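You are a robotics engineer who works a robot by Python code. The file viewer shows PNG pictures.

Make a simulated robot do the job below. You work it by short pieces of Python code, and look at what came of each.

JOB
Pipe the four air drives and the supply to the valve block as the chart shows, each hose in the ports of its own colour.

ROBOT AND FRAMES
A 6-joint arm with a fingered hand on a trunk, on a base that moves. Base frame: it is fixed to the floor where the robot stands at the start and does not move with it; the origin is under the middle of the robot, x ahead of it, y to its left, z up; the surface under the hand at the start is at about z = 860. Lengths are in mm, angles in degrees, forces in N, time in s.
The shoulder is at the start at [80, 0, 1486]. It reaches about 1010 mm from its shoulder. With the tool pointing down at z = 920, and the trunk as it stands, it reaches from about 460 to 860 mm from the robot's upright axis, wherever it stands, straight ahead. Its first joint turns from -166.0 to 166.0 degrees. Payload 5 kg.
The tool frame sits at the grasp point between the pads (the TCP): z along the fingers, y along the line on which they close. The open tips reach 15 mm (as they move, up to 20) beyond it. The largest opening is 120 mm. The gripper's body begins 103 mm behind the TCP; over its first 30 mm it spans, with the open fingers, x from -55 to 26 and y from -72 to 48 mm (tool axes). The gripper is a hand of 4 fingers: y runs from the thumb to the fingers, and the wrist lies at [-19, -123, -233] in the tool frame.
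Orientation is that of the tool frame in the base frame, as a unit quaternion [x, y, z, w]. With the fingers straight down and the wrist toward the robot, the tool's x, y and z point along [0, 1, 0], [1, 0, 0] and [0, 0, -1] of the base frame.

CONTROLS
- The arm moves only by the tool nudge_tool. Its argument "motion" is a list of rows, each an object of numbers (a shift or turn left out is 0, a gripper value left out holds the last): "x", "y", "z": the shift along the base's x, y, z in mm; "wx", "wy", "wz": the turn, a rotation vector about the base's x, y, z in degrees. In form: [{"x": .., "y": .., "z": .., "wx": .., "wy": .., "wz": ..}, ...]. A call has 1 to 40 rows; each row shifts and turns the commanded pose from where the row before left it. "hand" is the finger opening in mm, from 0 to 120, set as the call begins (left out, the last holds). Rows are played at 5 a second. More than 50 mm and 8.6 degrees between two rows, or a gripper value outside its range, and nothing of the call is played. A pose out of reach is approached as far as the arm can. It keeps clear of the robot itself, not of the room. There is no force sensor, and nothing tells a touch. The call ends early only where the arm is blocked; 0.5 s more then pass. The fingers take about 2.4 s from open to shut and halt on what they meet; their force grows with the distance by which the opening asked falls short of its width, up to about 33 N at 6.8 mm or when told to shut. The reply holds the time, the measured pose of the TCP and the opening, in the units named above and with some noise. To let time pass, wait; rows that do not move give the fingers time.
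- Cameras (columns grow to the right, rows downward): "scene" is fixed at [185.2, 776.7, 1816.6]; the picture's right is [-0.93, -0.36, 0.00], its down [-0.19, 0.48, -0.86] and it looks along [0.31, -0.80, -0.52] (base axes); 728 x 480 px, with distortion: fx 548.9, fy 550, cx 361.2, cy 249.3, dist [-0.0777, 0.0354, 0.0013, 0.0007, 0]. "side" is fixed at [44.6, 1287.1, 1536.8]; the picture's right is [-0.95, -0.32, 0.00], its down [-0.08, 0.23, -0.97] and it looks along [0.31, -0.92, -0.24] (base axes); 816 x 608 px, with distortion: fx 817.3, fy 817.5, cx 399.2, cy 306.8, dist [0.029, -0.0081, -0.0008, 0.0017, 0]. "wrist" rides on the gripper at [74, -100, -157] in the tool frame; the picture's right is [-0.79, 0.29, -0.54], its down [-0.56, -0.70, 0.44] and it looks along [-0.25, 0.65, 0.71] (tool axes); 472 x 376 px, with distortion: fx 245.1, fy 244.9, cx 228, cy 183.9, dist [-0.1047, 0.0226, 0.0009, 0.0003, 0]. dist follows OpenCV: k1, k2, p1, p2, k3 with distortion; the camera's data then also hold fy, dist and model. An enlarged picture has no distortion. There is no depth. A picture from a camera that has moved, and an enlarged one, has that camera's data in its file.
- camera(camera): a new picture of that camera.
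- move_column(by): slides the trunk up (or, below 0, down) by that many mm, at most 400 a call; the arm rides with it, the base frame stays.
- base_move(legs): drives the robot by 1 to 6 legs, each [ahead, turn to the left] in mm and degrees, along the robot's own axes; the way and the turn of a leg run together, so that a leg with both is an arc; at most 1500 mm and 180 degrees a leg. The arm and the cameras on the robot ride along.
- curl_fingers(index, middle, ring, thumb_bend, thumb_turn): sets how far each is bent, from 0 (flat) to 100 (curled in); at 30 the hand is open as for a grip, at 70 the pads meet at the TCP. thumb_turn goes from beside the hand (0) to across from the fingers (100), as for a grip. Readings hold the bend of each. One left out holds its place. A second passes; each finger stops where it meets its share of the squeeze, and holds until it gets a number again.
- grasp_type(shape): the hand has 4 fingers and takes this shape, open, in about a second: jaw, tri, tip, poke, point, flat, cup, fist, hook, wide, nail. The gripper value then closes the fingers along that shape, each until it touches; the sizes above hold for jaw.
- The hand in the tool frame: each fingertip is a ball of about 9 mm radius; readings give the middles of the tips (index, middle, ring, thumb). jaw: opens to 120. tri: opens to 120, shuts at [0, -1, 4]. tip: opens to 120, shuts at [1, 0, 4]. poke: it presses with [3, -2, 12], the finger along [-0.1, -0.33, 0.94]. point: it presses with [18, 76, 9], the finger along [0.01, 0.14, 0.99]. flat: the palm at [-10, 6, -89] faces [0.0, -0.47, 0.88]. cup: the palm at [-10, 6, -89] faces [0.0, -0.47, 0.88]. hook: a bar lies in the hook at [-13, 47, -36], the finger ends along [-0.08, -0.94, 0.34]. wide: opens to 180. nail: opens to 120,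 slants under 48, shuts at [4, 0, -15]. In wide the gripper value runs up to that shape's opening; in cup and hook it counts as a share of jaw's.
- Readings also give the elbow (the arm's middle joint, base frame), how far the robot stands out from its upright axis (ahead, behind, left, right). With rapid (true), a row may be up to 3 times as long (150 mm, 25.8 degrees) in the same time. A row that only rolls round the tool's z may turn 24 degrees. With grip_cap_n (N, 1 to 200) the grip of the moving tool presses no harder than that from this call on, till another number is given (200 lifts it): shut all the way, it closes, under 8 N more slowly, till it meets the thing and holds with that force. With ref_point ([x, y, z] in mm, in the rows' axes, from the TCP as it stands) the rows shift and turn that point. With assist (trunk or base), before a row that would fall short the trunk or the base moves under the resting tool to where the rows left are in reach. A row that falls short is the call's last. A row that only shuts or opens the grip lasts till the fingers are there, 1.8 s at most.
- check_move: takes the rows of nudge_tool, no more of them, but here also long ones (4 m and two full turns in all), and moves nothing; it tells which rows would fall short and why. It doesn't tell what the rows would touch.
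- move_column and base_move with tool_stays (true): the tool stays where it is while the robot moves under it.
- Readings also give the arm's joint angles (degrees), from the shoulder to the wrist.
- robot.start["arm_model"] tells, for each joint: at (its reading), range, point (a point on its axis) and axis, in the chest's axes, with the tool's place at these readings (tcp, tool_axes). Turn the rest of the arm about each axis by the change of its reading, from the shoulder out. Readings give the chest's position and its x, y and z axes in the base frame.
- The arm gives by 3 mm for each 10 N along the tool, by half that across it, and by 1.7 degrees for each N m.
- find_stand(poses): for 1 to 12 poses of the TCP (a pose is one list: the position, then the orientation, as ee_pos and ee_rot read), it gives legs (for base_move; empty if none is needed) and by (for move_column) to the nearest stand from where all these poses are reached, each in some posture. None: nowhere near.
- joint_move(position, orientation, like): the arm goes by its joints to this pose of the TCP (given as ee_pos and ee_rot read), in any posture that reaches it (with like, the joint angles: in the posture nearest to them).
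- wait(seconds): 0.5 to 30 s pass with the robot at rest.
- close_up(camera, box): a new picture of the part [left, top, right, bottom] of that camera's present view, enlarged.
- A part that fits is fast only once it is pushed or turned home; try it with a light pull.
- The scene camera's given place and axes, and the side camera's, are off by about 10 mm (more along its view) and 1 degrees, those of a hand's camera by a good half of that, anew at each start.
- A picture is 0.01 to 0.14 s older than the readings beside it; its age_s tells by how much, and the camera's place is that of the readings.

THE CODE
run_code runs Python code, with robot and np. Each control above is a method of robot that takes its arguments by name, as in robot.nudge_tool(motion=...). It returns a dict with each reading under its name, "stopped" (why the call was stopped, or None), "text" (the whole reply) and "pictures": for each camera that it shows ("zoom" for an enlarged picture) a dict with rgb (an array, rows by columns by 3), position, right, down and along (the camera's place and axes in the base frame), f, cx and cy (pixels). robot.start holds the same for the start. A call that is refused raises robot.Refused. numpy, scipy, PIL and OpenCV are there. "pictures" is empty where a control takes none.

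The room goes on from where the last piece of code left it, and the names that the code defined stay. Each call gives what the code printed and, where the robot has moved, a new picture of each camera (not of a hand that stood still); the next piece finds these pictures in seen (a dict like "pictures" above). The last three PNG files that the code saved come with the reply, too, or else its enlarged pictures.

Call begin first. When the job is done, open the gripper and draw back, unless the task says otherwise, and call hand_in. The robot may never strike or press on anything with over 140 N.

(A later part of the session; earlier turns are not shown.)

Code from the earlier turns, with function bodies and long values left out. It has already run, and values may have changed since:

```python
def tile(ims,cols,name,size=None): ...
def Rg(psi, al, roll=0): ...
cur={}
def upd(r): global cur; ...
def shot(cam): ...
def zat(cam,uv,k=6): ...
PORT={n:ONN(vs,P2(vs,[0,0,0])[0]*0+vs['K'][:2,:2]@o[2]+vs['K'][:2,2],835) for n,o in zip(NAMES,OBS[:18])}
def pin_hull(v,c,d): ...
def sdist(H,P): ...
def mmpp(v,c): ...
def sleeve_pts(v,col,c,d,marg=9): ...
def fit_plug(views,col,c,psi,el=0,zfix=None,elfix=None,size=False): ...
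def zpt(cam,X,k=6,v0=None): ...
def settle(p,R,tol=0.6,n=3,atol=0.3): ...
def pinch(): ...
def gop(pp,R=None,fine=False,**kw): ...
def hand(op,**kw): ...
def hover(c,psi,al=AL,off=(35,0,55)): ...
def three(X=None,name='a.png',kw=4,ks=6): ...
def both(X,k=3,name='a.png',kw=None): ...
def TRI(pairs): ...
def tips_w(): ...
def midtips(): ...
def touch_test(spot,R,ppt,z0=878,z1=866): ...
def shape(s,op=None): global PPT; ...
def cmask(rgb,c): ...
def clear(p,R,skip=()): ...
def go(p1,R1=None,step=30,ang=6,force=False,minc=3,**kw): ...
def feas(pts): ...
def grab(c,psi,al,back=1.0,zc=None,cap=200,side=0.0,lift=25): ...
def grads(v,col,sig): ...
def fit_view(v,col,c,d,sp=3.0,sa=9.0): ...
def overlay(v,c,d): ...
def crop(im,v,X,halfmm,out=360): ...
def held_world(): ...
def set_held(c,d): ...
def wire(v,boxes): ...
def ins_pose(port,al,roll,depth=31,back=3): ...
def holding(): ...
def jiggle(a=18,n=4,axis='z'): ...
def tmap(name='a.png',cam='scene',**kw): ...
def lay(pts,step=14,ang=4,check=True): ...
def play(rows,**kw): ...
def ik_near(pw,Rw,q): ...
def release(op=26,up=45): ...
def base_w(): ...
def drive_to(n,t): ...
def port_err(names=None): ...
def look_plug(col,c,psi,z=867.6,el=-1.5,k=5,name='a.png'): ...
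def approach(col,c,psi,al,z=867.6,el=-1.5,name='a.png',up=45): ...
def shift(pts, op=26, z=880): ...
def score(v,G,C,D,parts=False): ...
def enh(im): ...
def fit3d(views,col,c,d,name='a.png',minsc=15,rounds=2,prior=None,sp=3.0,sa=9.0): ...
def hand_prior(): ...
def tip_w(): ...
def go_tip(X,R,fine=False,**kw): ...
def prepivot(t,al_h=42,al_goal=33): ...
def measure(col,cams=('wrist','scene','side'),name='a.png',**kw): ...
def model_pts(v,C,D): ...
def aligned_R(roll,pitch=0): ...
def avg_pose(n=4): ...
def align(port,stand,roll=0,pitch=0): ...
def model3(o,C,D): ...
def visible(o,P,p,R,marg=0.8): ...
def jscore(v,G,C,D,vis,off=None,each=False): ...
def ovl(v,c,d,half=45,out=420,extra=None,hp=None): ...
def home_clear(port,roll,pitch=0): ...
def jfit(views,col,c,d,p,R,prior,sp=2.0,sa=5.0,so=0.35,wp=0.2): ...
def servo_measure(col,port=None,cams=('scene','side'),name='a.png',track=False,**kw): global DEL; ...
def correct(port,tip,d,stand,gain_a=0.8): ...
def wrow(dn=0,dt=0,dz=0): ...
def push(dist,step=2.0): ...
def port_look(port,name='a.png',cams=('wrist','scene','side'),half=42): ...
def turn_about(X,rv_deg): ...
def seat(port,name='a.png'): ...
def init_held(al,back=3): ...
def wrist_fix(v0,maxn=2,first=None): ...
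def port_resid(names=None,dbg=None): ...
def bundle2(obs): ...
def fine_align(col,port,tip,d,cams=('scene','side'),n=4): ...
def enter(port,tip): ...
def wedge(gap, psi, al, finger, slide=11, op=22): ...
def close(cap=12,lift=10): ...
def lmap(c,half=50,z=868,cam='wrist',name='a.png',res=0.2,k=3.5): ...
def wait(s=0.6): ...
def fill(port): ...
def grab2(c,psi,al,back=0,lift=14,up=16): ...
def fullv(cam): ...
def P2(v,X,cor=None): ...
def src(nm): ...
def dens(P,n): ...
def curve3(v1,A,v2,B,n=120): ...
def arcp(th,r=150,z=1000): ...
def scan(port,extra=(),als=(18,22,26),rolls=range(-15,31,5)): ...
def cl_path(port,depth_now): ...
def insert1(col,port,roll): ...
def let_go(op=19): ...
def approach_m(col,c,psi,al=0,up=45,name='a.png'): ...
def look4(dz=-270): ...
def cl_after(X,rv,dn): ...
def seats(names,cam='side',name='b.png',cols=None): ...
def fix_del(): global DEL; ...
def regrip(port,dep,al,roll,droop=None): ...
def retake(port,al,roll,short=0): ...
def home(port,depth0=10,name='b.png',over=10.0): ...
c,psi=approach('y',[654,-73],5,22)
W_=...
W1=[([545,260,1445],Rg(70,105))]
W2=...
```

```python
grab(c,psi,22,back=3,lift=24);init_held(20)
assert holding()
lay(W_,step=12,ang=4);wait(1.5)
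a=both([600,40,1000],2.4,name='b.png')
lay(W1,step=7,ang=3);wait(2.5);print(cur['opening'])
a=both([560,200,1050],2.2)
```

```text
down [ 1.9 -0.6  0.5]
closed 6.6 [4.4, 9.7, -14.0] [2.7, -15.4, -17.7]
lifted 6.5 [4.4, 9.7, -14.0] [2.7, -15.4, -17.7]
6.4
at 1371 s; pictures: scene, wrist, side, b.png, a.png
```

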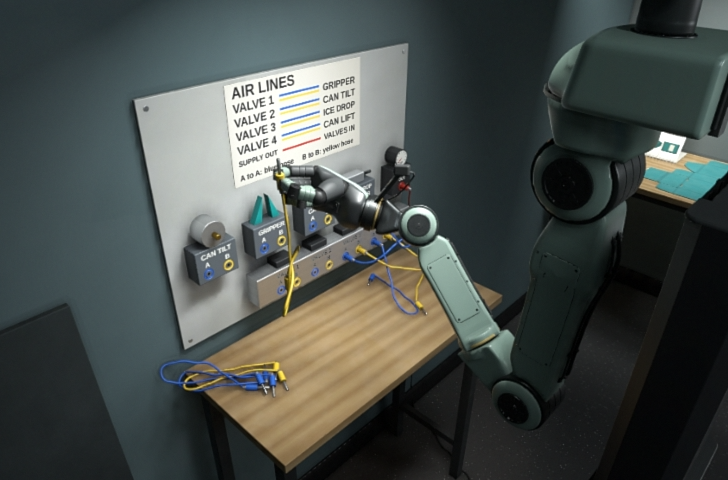

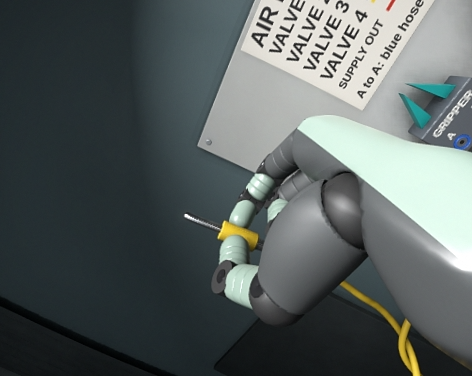

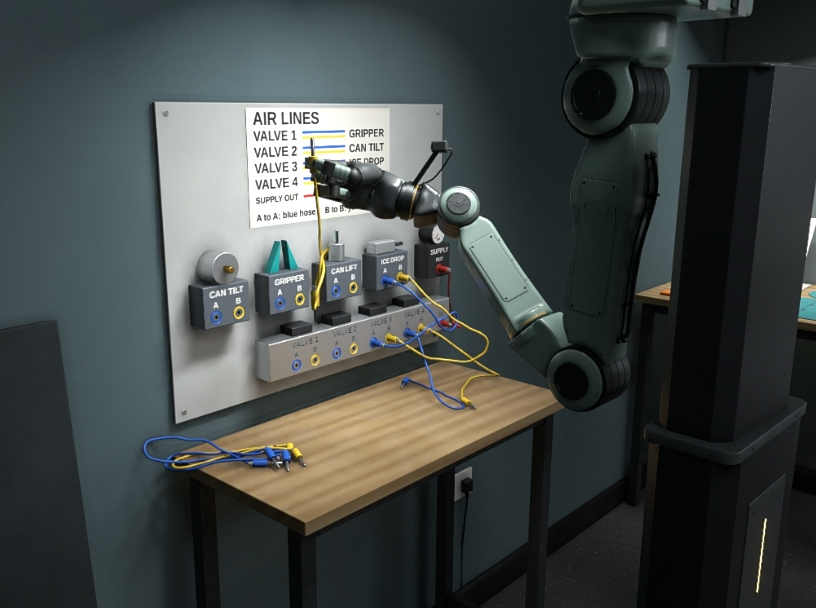

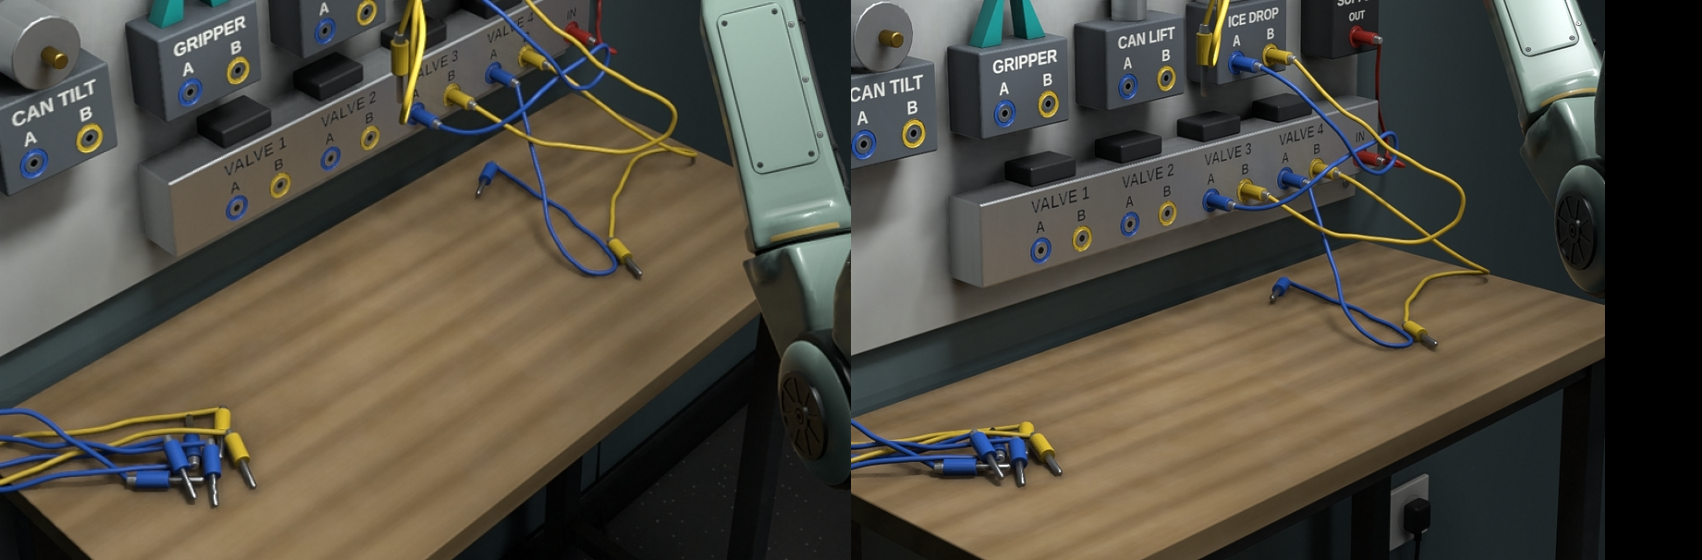

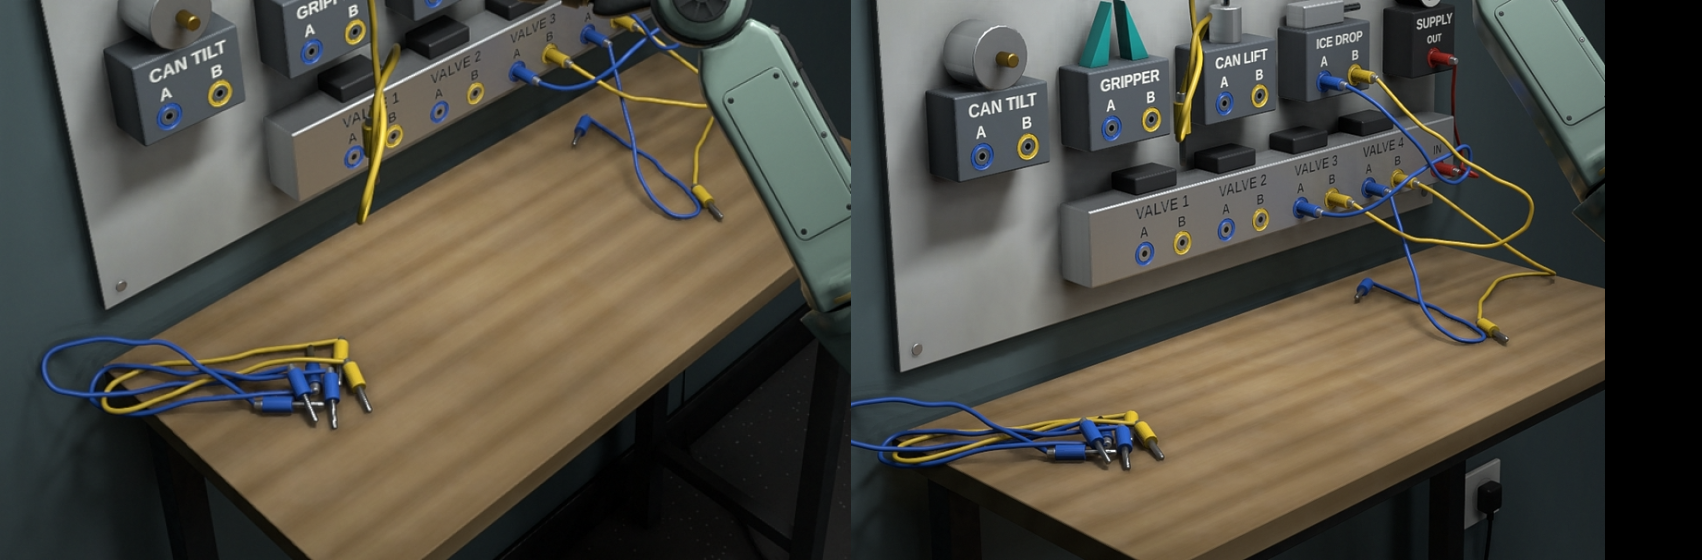

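```python
lay([([640,60,1400],Rg(55,100))],step=7,ang=3);wait(2.0)
X=pinch()+[0,0,-210]
tile([zpt('scene',X,6)['rgb'],zpt('side',X,6)['rgb']],2,'a.png',700)
```

```text
at 1380 s; pictures: scene, wrist, side
```

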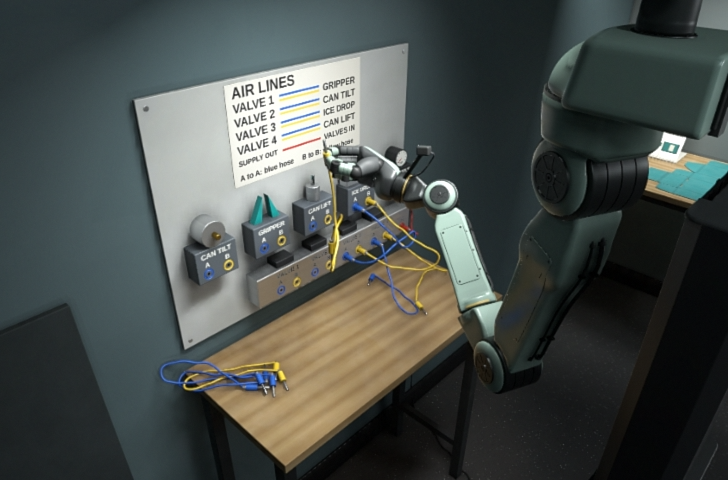

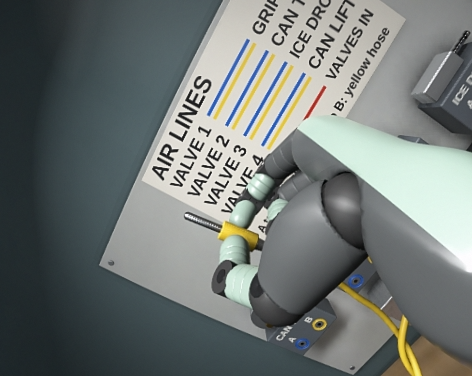

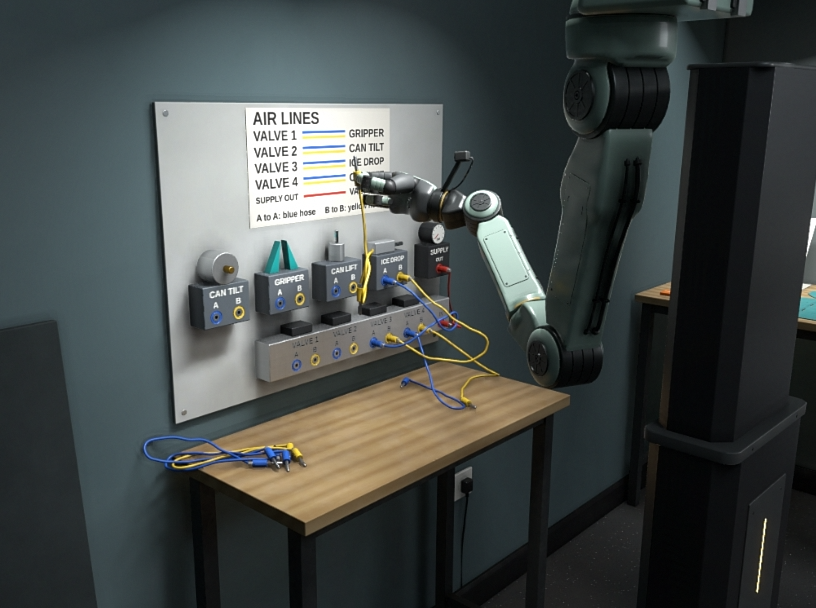

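```python
v1=zpt('scene',X,6);v2=zpt('side',X,6)
def mid(v,w=0.45):
    im=v['rgb'];H,W=im.shape[:2];return im[:,int(W*(0.5-w/2)):int(W*(0.5+w/2))]
vw=shot('wrist');z3=zat('wrist',[400,320],3)
tile([enh(mid(v1)),enh(mid(v2)),z3['rgb'][:,100:380]],3,'a.png',760)
```

```text
at 1380 s; pictures: a.png
```

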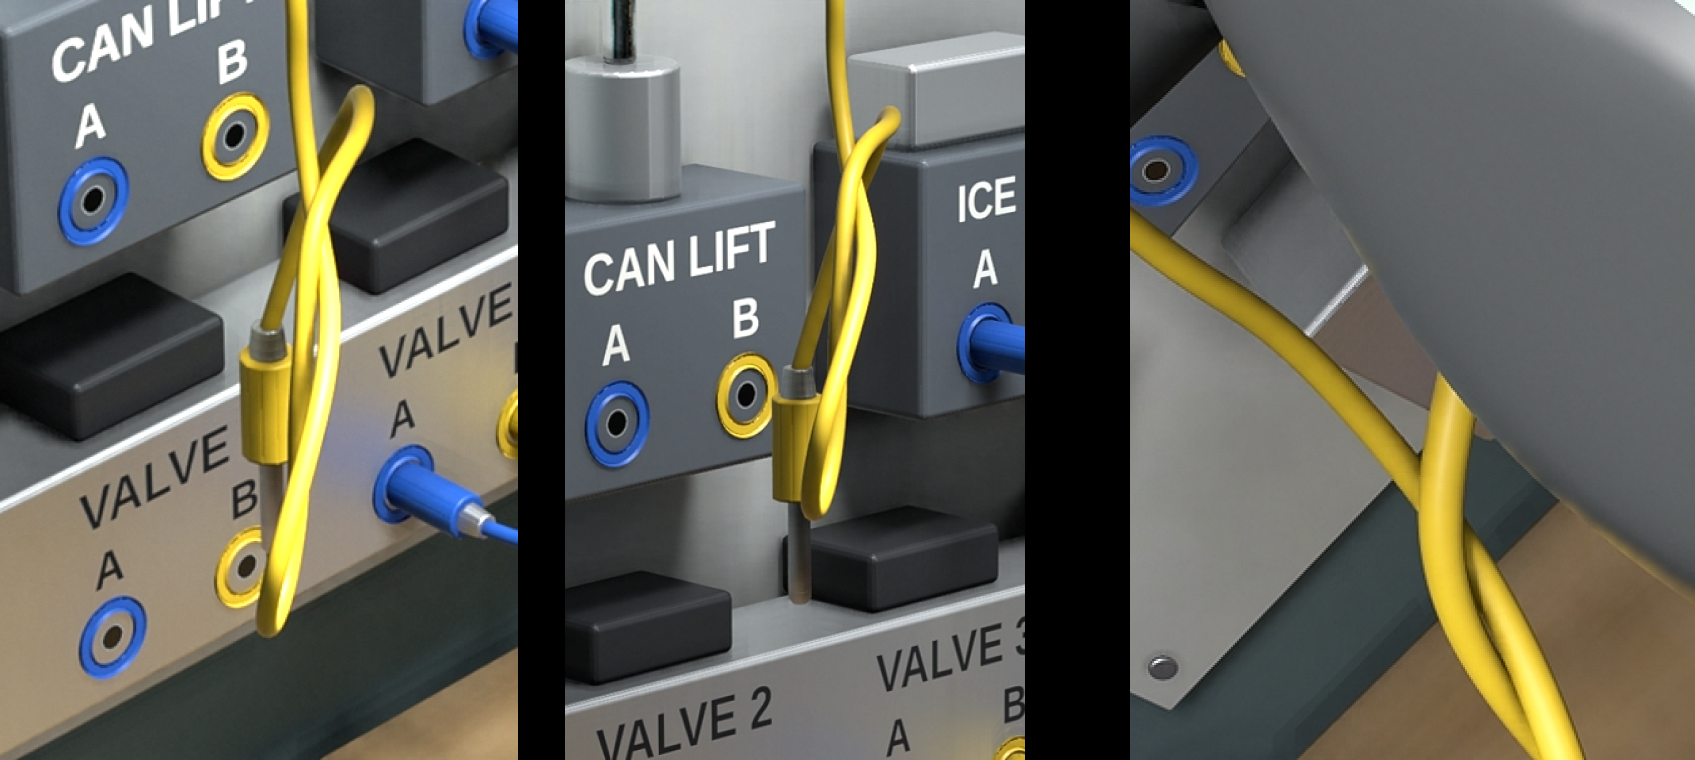

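```python
lay([([630,60,1200],Rg(50,70))],step=10,ang=3);wait(0.5)
jiggle(25,4);wait(0.8);print(cur['opening'])
a=both([630,60,1000],3.5)
```

```text
5.6
at 1389 s; pictures: scene, wrist, side, a.png
```

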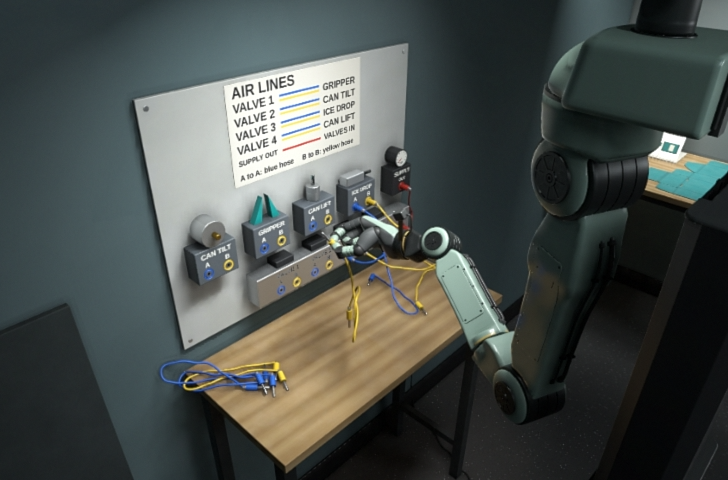

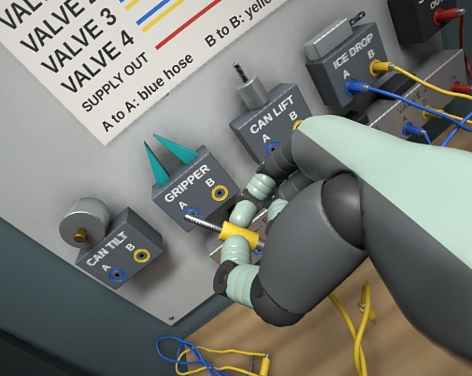

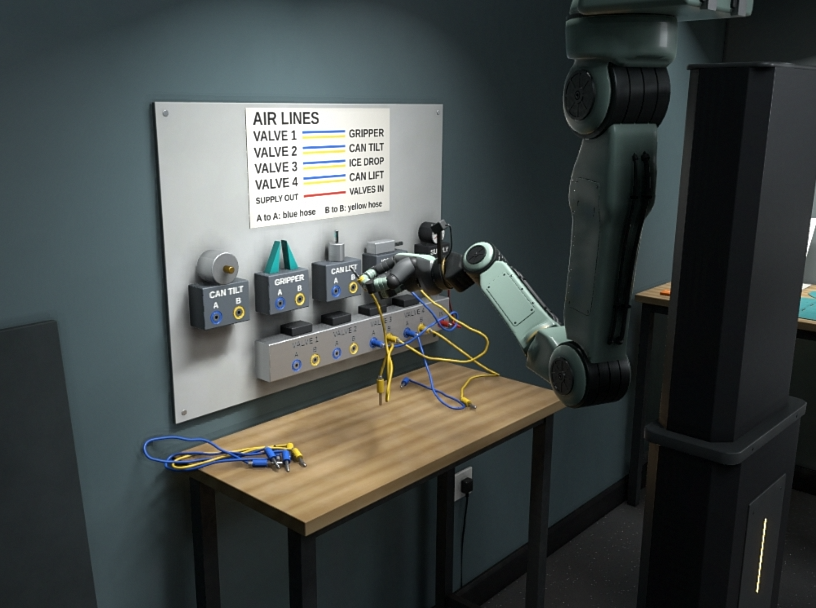

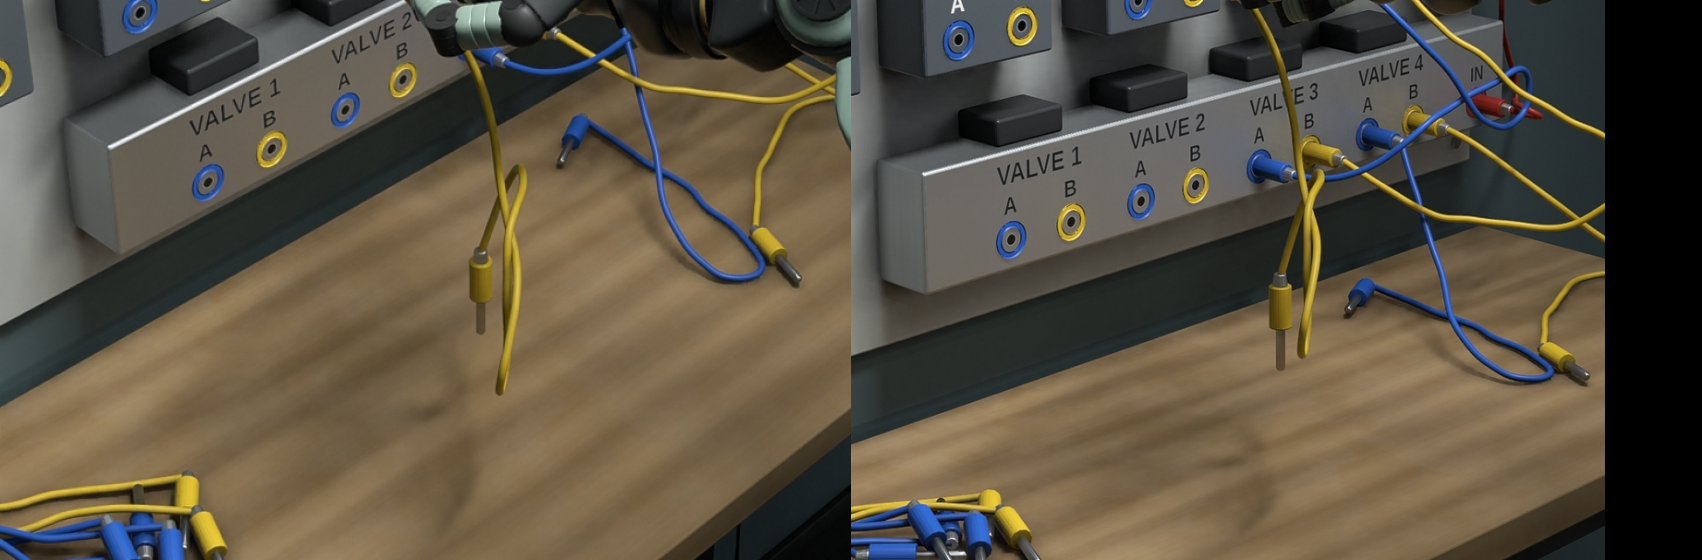

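```python
W_=[([590,130,1170],Rg(50,62)),([590,130,1120],Rg(45,52)),([610,70,1060],Rg(35,40))]
feas(W_)
lay(W_,step=8,ang=3);wait(0.8);print(cur['opening'])
a=both([590,100,920],3.5)
```

```text
[ 590  130 1170] margin 7 jump 7 [ 11. -11.   0. 126.  26. -52.  47.] (166.5, 'iPIP', 'grip')
[ 590  130 1120] margin 7 jump 9 [  5. -11.   0. 123.   8. -52.  56.] (191.4, 'iPIP', 'grip')
[ 610   70 1060] margin 8 jump 4 [  5.  -7.   0. 115.  -8. -57.  64.] (180.6, 'iPIP', 'valve')
6.0
at 1397 s; pictures: scene, wrist, side, a.png
```

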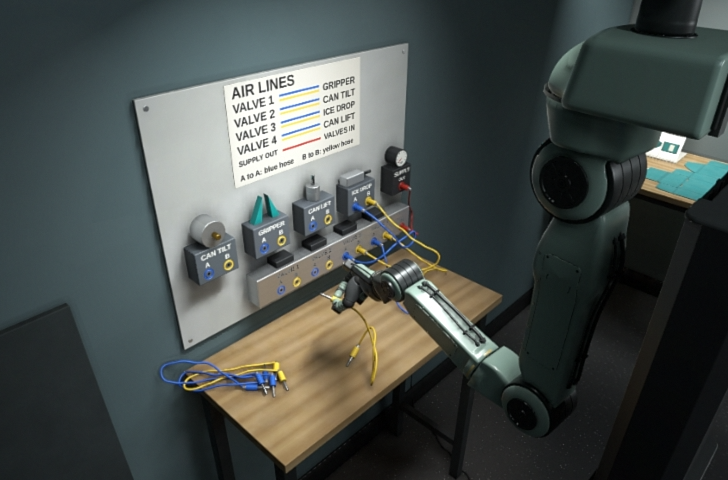

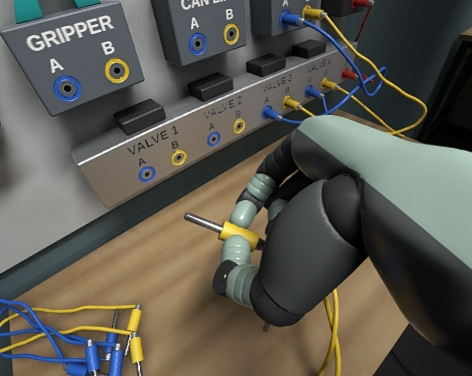

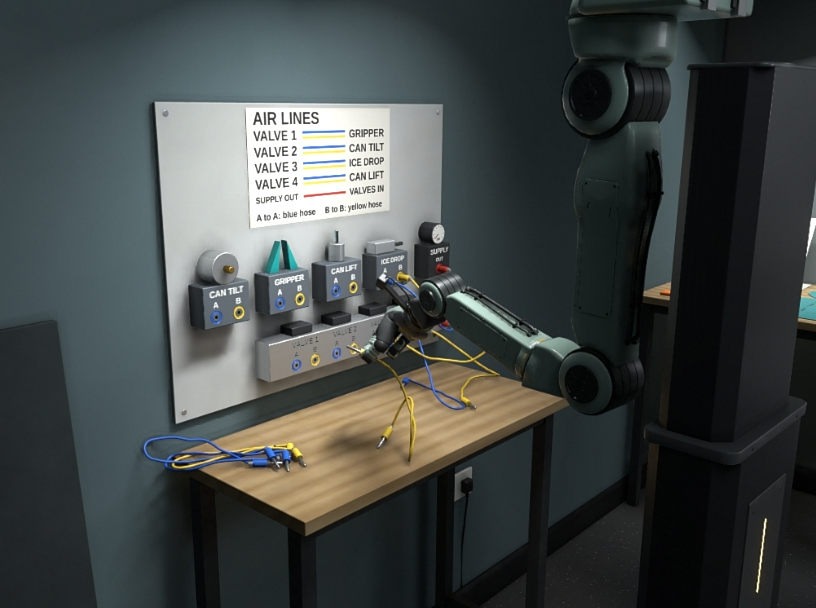

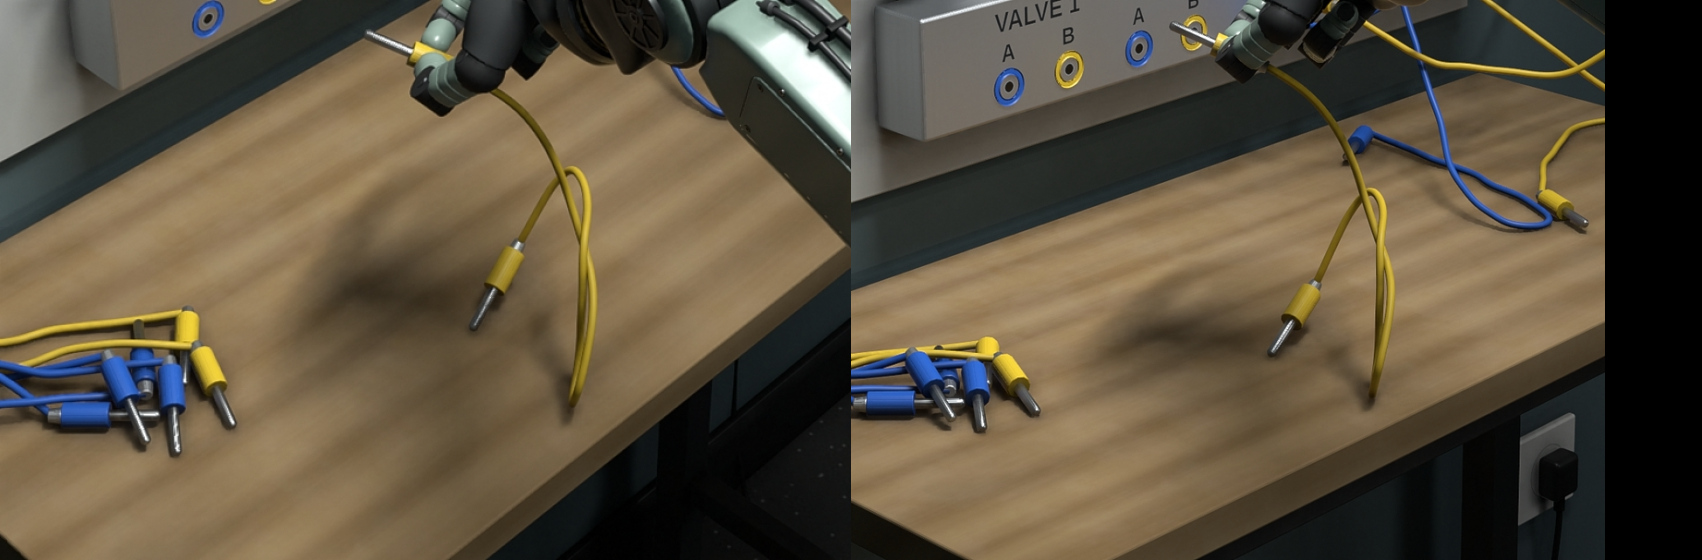

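```python
W_=[([640,30,1000],Rg(20,28)),([680,-10,940],Rg(5,22)),([705,-30,895],Rg(0,20))]
lay(W_,step=8,ang=3);wait(0.8);print(cur['opening'])
a=both([620,20,880],4)
```

```text
6.0
at 1404 s; pictures: scene, wrist, side, a.png
```

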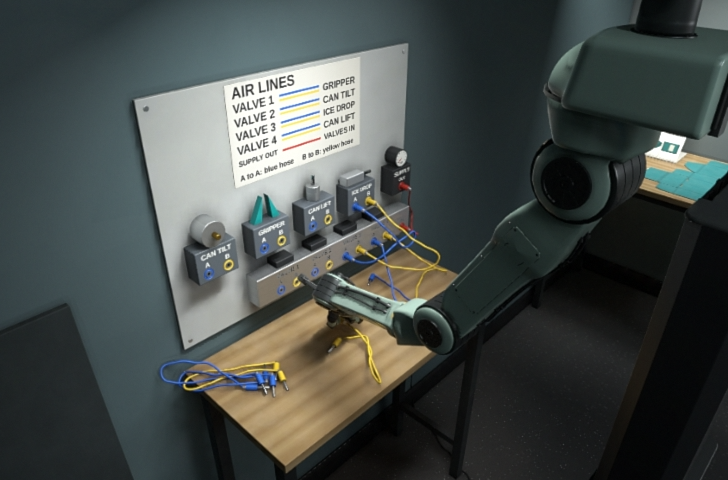

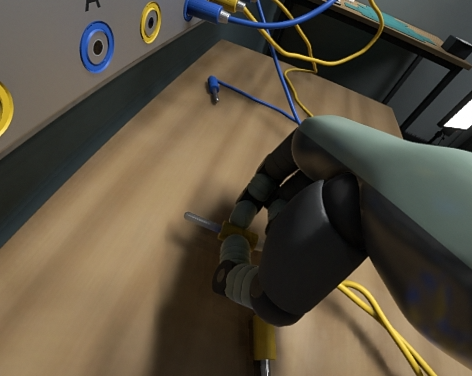

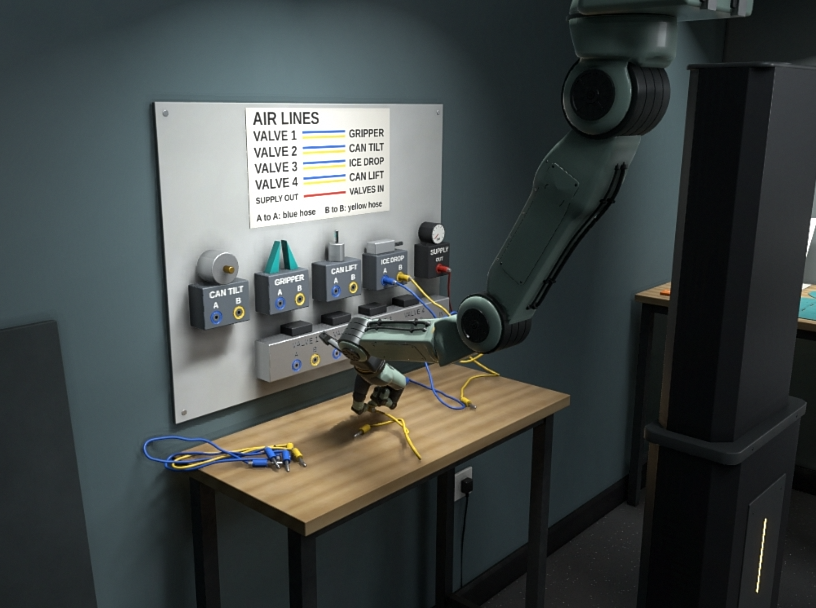

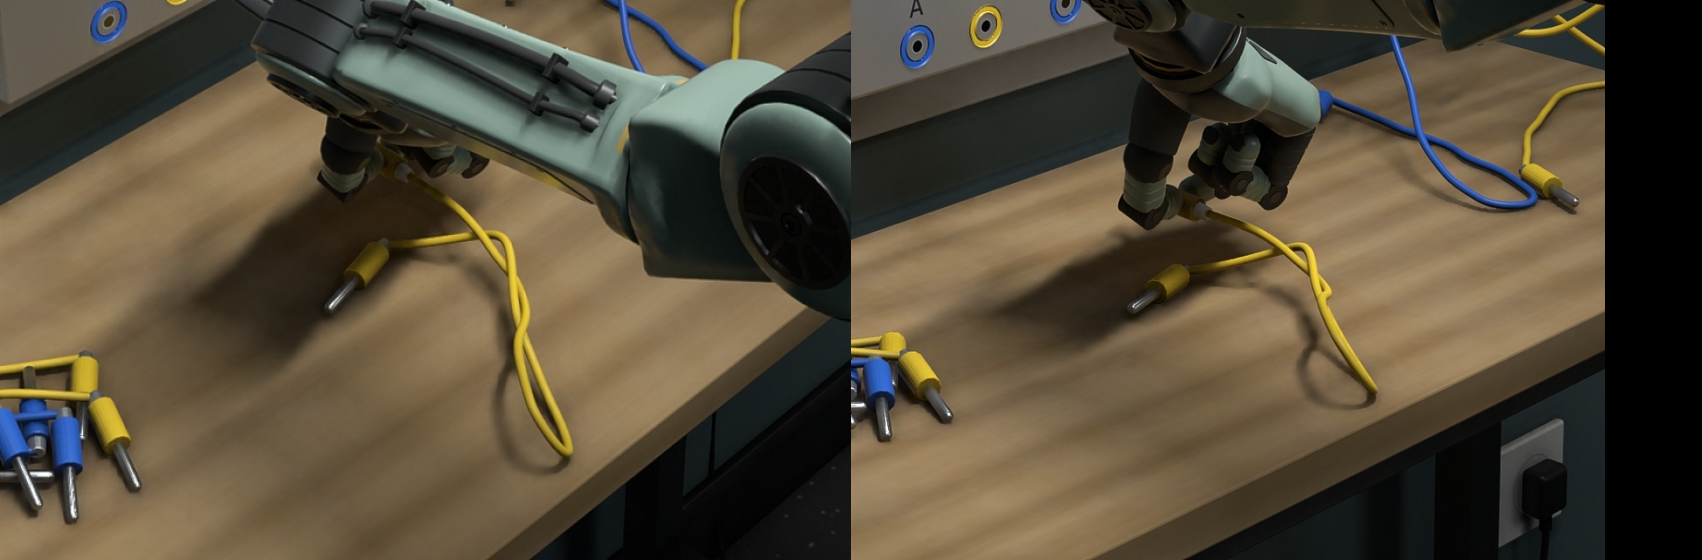

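```python
W_=[([690,-80,915],Rg(-25,20)),([670,-140,930],Rg(-40,22))]
feas(W_)
lay(W_,step=8,ang=3);wait(0.8);print(cur['opening'])
a=both([610,-20,880],4)
```

```text
[690 -80 915] margin 37 jump 4 [  3.  32.   0.  45. -42. -78. 127.] (41.6, 'rPIP', 'table')
[ 670 -140  930] margin 33 jump 3 [  8.  36.   0.  39. -43. -82. 137.] (49.9, 'cam-1-1-1', 'lift')
6.0
at 1409 s; pictures: scene, wrist, side, a.png
```

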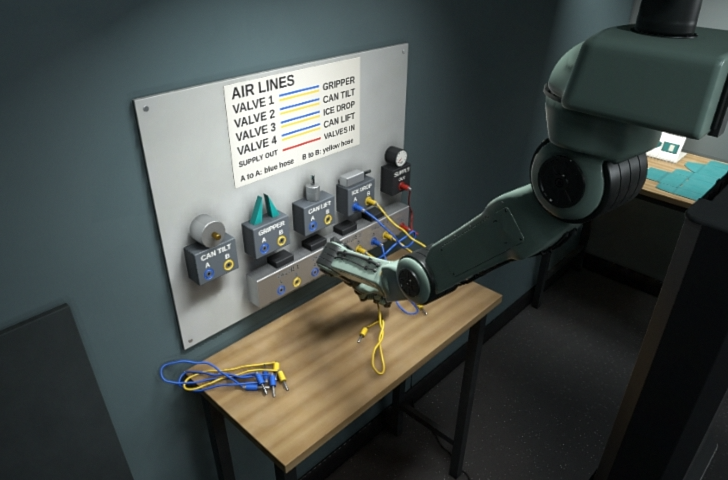

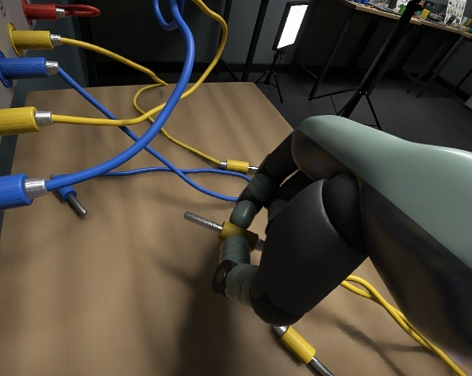

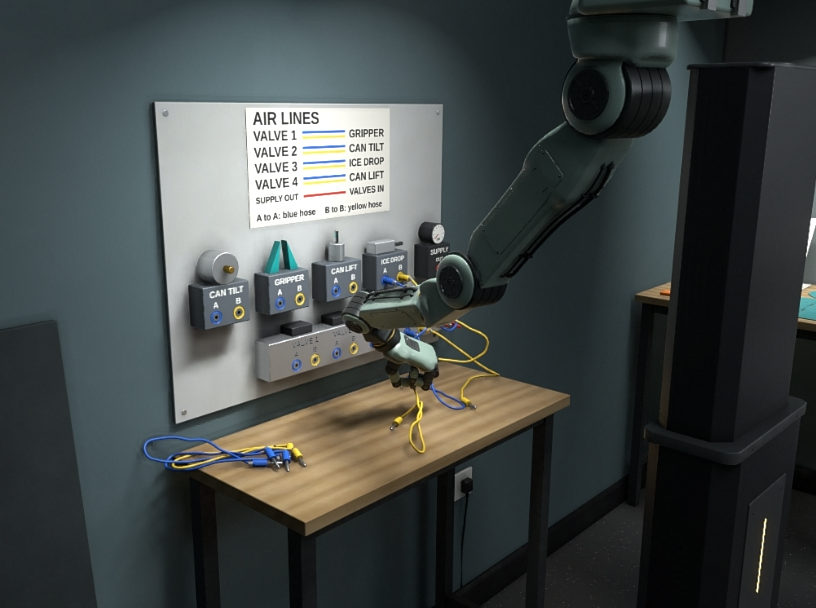

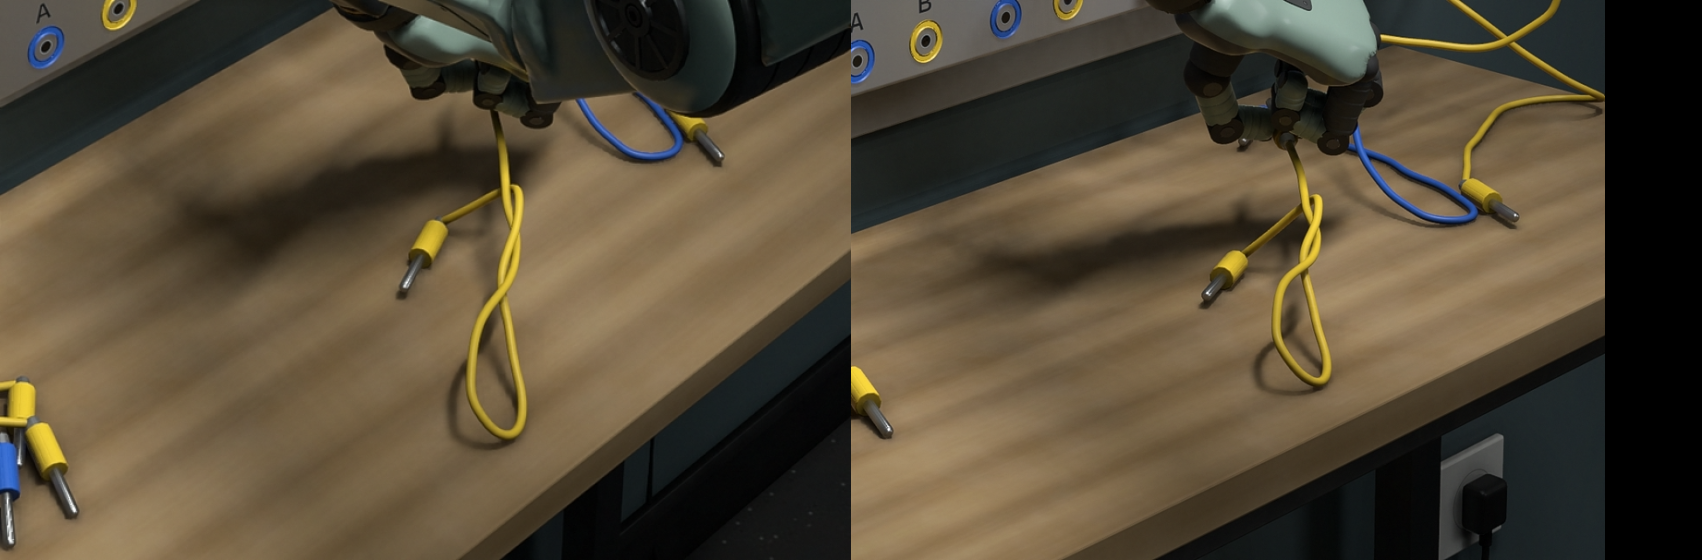

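```python
lay([([690,-105,960],Rg(-10,22)),([715,-94,997],Rg(8,21,2))],step=8)
p_='V2B';col='y'
go_tip(PORT[p_]+[-32,0,0],Rg(8,20,4),step=10,ang=4);wait(0.8)
tip,d,vv=servo_measure(col,p_,sp=2.5,sa=6)
print([(r,home_clear(p_,r)[:2]) for r in (-6,-4,-2,0,2,4)])
```

```text
del [-1.3  0.1 -0.5] ['V2B', 'V2A'] [('wr', 58, 0.43), ('sc', 26, 0.45), ('si', 31, 0.48)] off [ 0.1 -0.4  4.1] al 15.4 yaw -2.7
  tip-port [-36.8   0.3   4.7] dir t 10.1 z 4.5
[(-6, (-7.0, 'cam-11-1')), (-4, (-4.0, 'cam-11-1')), (-2, (1.6, 'cam-11-1')), (0, (4.6, 'cam-1-1-1')), (2, (-1.2, 'cam1-11')), (4, (-7.0, 'cam1-11'))]
at 1414 s; pictures: scene, wrist, side, a.png
```

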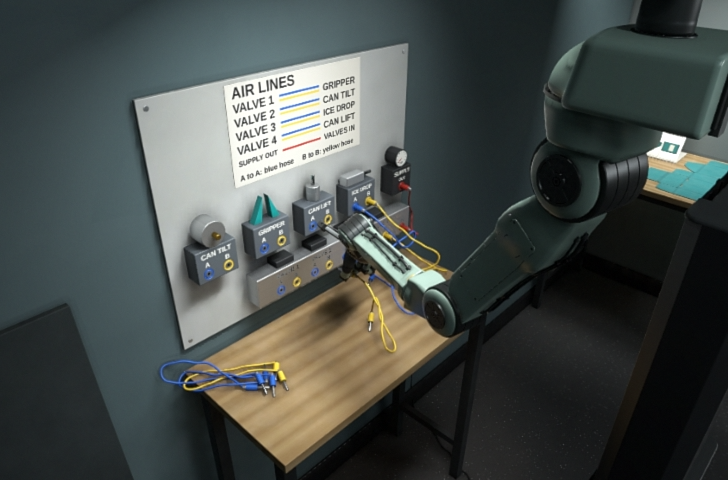

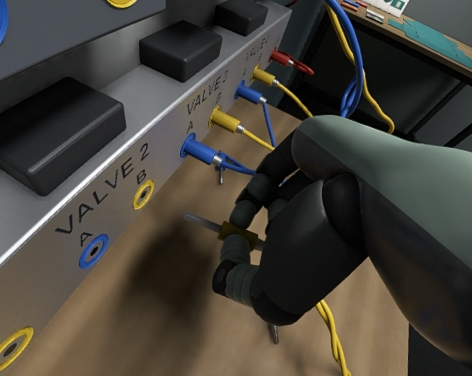

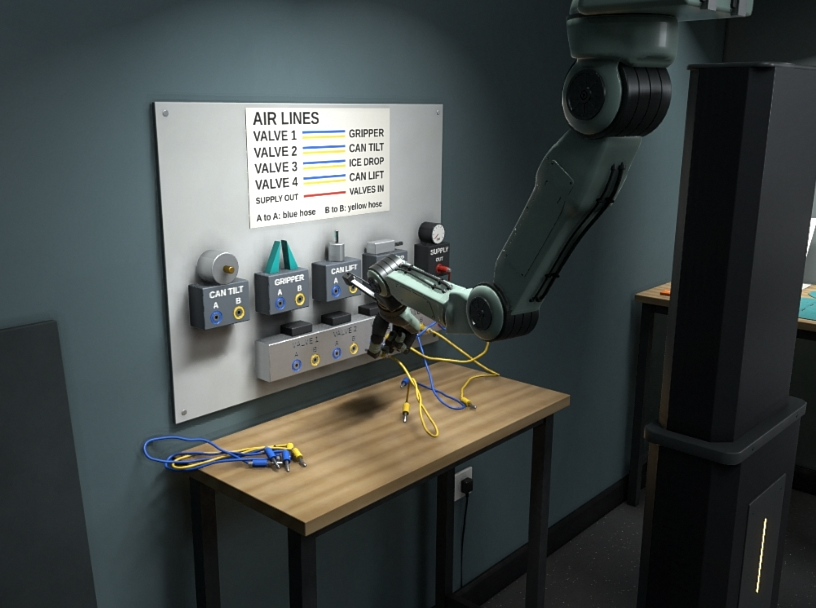

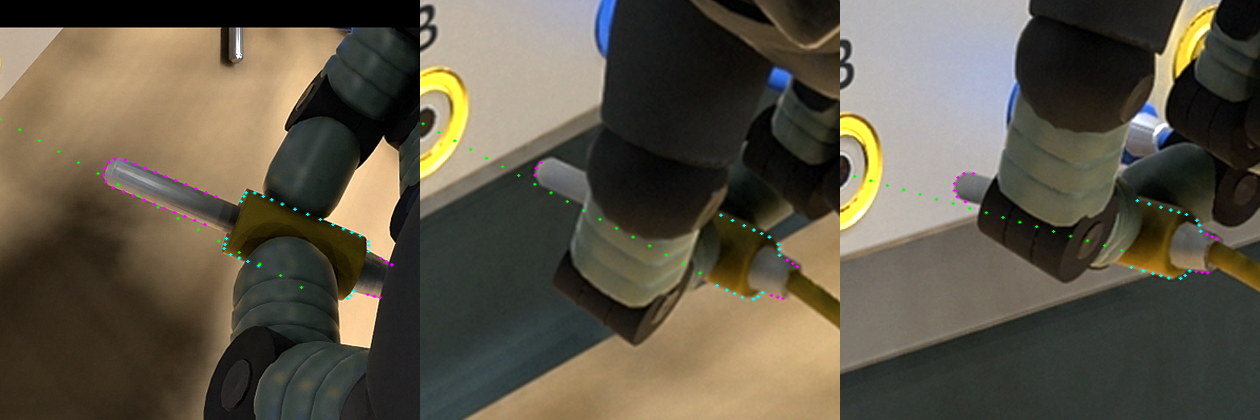

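```python
ok=insert1(col,p_,0)
```

```text
del [-0.2 -0.7  0.1] ['V2A'] [('wr', 58, 0.44), ('sc', 33, 0.18), ('si', 27, 0.17)] off [-1.7 -1.4  4.4] al 15.3 yaw -2.8
  tip-port [-13.1   0.7  -0. ] dir t 0.1 z 0.0
del [ 1.   0.4 -0.1] ['liftA'] [('wr', 58, 0.44), ('sc', 36, 0.12), ('si', 29, 0.17)] off [-2.  -0.2  3.8] al 14.8 yaw -2.2
  tip-port [-5.9 -1.4  0.5] dir t -0.5 z 0.6
del [ 1.   0.4 -0.1] [] [('wr', 58, 0.45), ('sc', 36, 0.18), ('si', 29, 0.18)] off [-2.  -0.1  3.6] al 14.5 yaw -2.2
  tip-port [-5.2 -0.9 -0.2] dir t 0.1 z 0.4
del [ 0.5  0.2 -0.1] ['liftA'] [('wr', 58, 0.45), ('sc', 34, 0.18), ('si', 28, 0.2)] off [-1.7 -1.   3.7] al 15.1 yaw -2.5
  tip-port [-5.9  2.3  1. ] dir t 0.3 z -0.1
del [ 0.5  0.2 -0.1] [] [('wr', 58, 0.44), ('sc', 33, 0.17), ('si', 27, 0.18)] off [-1.1 -1.4  3.9] al 15.3 yaw -2.3
  tip-port [-4.7  0.2 -1.1] dir t 0.1 z -0.4
False 5.6
[(10, (5.7, 'cam1-11', 'lift')), (20, (5.4, 'cam1-11', 'lift')), (30, (3.4, 'cam-1-1-1', 'panel')), (33, (0.4, 'cam-1-1-1', 'panel'))]
at 1423 s; pictures: scene, wrist, side, a.png
```

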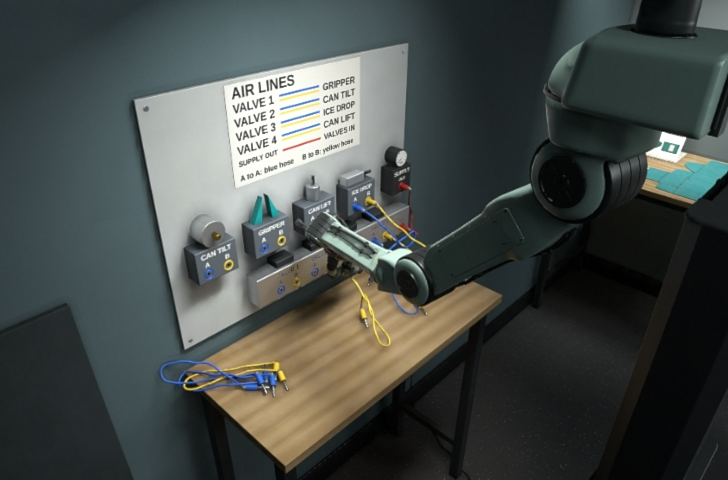

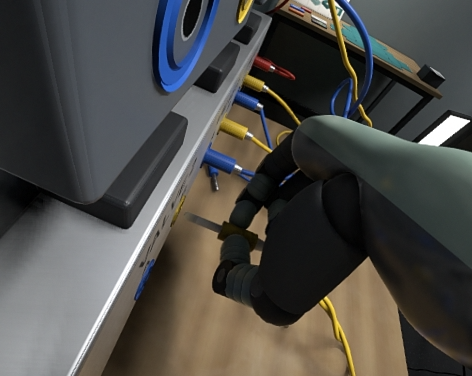

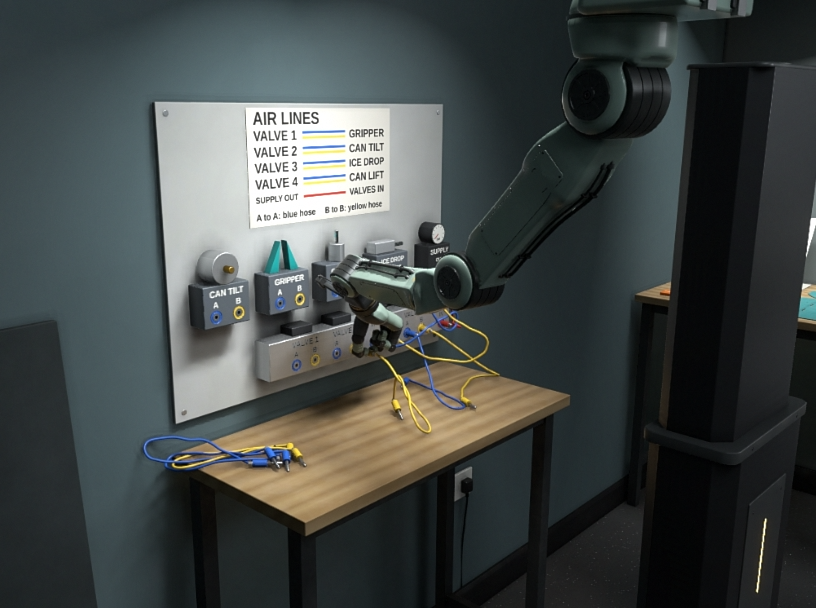

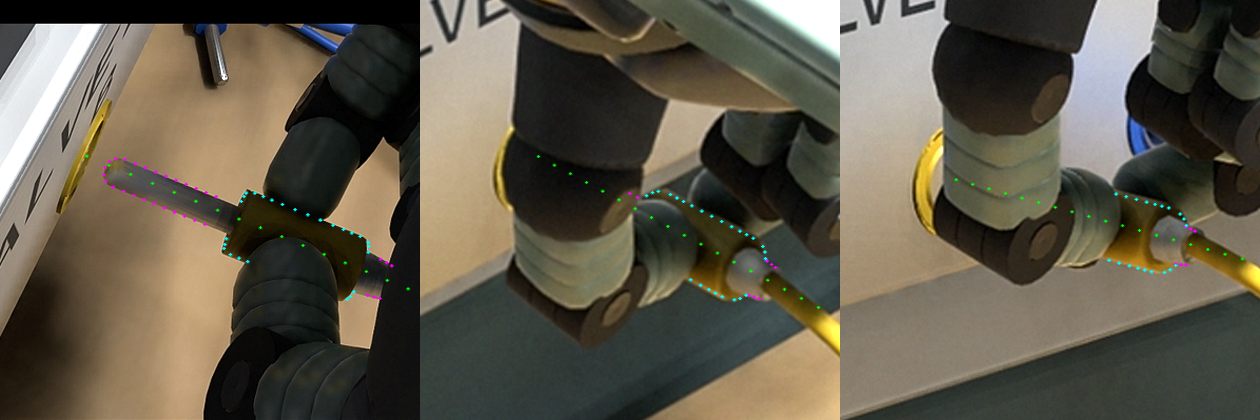

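```python
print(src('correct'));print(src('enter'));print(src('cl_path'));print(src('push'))
tip,d,vv=servo_measure(col,p_,track=True)
tip,d,ok=fine_align(col,p_,tip,d,n=3);print(ok)
```

```text
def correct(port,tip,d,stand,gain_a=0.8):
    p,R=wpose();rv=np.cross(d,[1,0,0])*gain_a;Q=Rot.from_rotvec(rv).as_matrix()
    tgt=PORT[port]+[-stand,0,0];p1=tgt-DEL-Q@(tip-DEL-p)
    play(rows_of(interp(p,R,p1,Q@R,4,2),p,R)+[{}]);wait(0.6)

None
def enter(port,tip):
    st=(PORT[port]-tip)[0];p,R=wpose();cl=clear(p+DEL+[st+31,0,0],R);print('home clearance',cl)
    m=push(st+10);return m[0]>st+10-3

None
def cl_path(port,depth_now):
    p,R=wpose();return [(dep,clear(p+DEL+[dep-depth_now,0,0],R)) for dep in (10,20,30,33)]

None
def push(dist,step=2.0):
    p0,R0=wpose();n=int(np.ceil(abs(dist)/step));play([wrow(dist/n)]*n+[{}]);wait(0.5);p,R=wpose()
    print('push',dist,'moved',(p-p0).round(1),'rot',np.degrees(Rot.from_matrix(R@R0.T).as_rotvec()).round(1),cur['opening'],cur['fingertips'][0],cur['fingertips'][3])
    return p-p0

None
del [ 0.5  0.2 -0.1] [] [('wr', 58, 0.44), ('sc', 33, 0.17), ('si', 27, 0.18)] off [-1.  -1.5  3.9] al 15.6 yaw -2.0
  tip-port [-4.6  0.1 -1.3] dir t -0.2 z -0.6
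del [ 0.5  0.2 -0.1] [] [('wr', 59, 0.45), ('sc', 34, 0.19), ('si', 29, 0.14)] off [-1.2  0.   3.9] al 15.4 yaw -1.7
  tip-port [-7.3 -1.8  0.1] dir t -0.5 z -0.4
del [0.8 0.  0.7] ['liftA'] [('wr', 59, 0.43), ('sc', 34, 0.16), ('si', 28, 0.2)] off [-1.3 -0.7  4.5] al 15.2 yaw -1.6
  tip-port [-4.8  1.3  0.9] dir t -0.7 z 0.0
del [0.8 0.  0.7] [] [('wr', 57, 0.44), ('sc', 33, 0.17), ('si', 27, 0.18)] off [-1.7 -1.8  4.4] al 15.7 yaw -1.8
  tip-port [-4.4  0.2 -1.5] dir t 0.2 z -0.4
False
at 1426 s; pictures: scene, wrist, side, a.png
```

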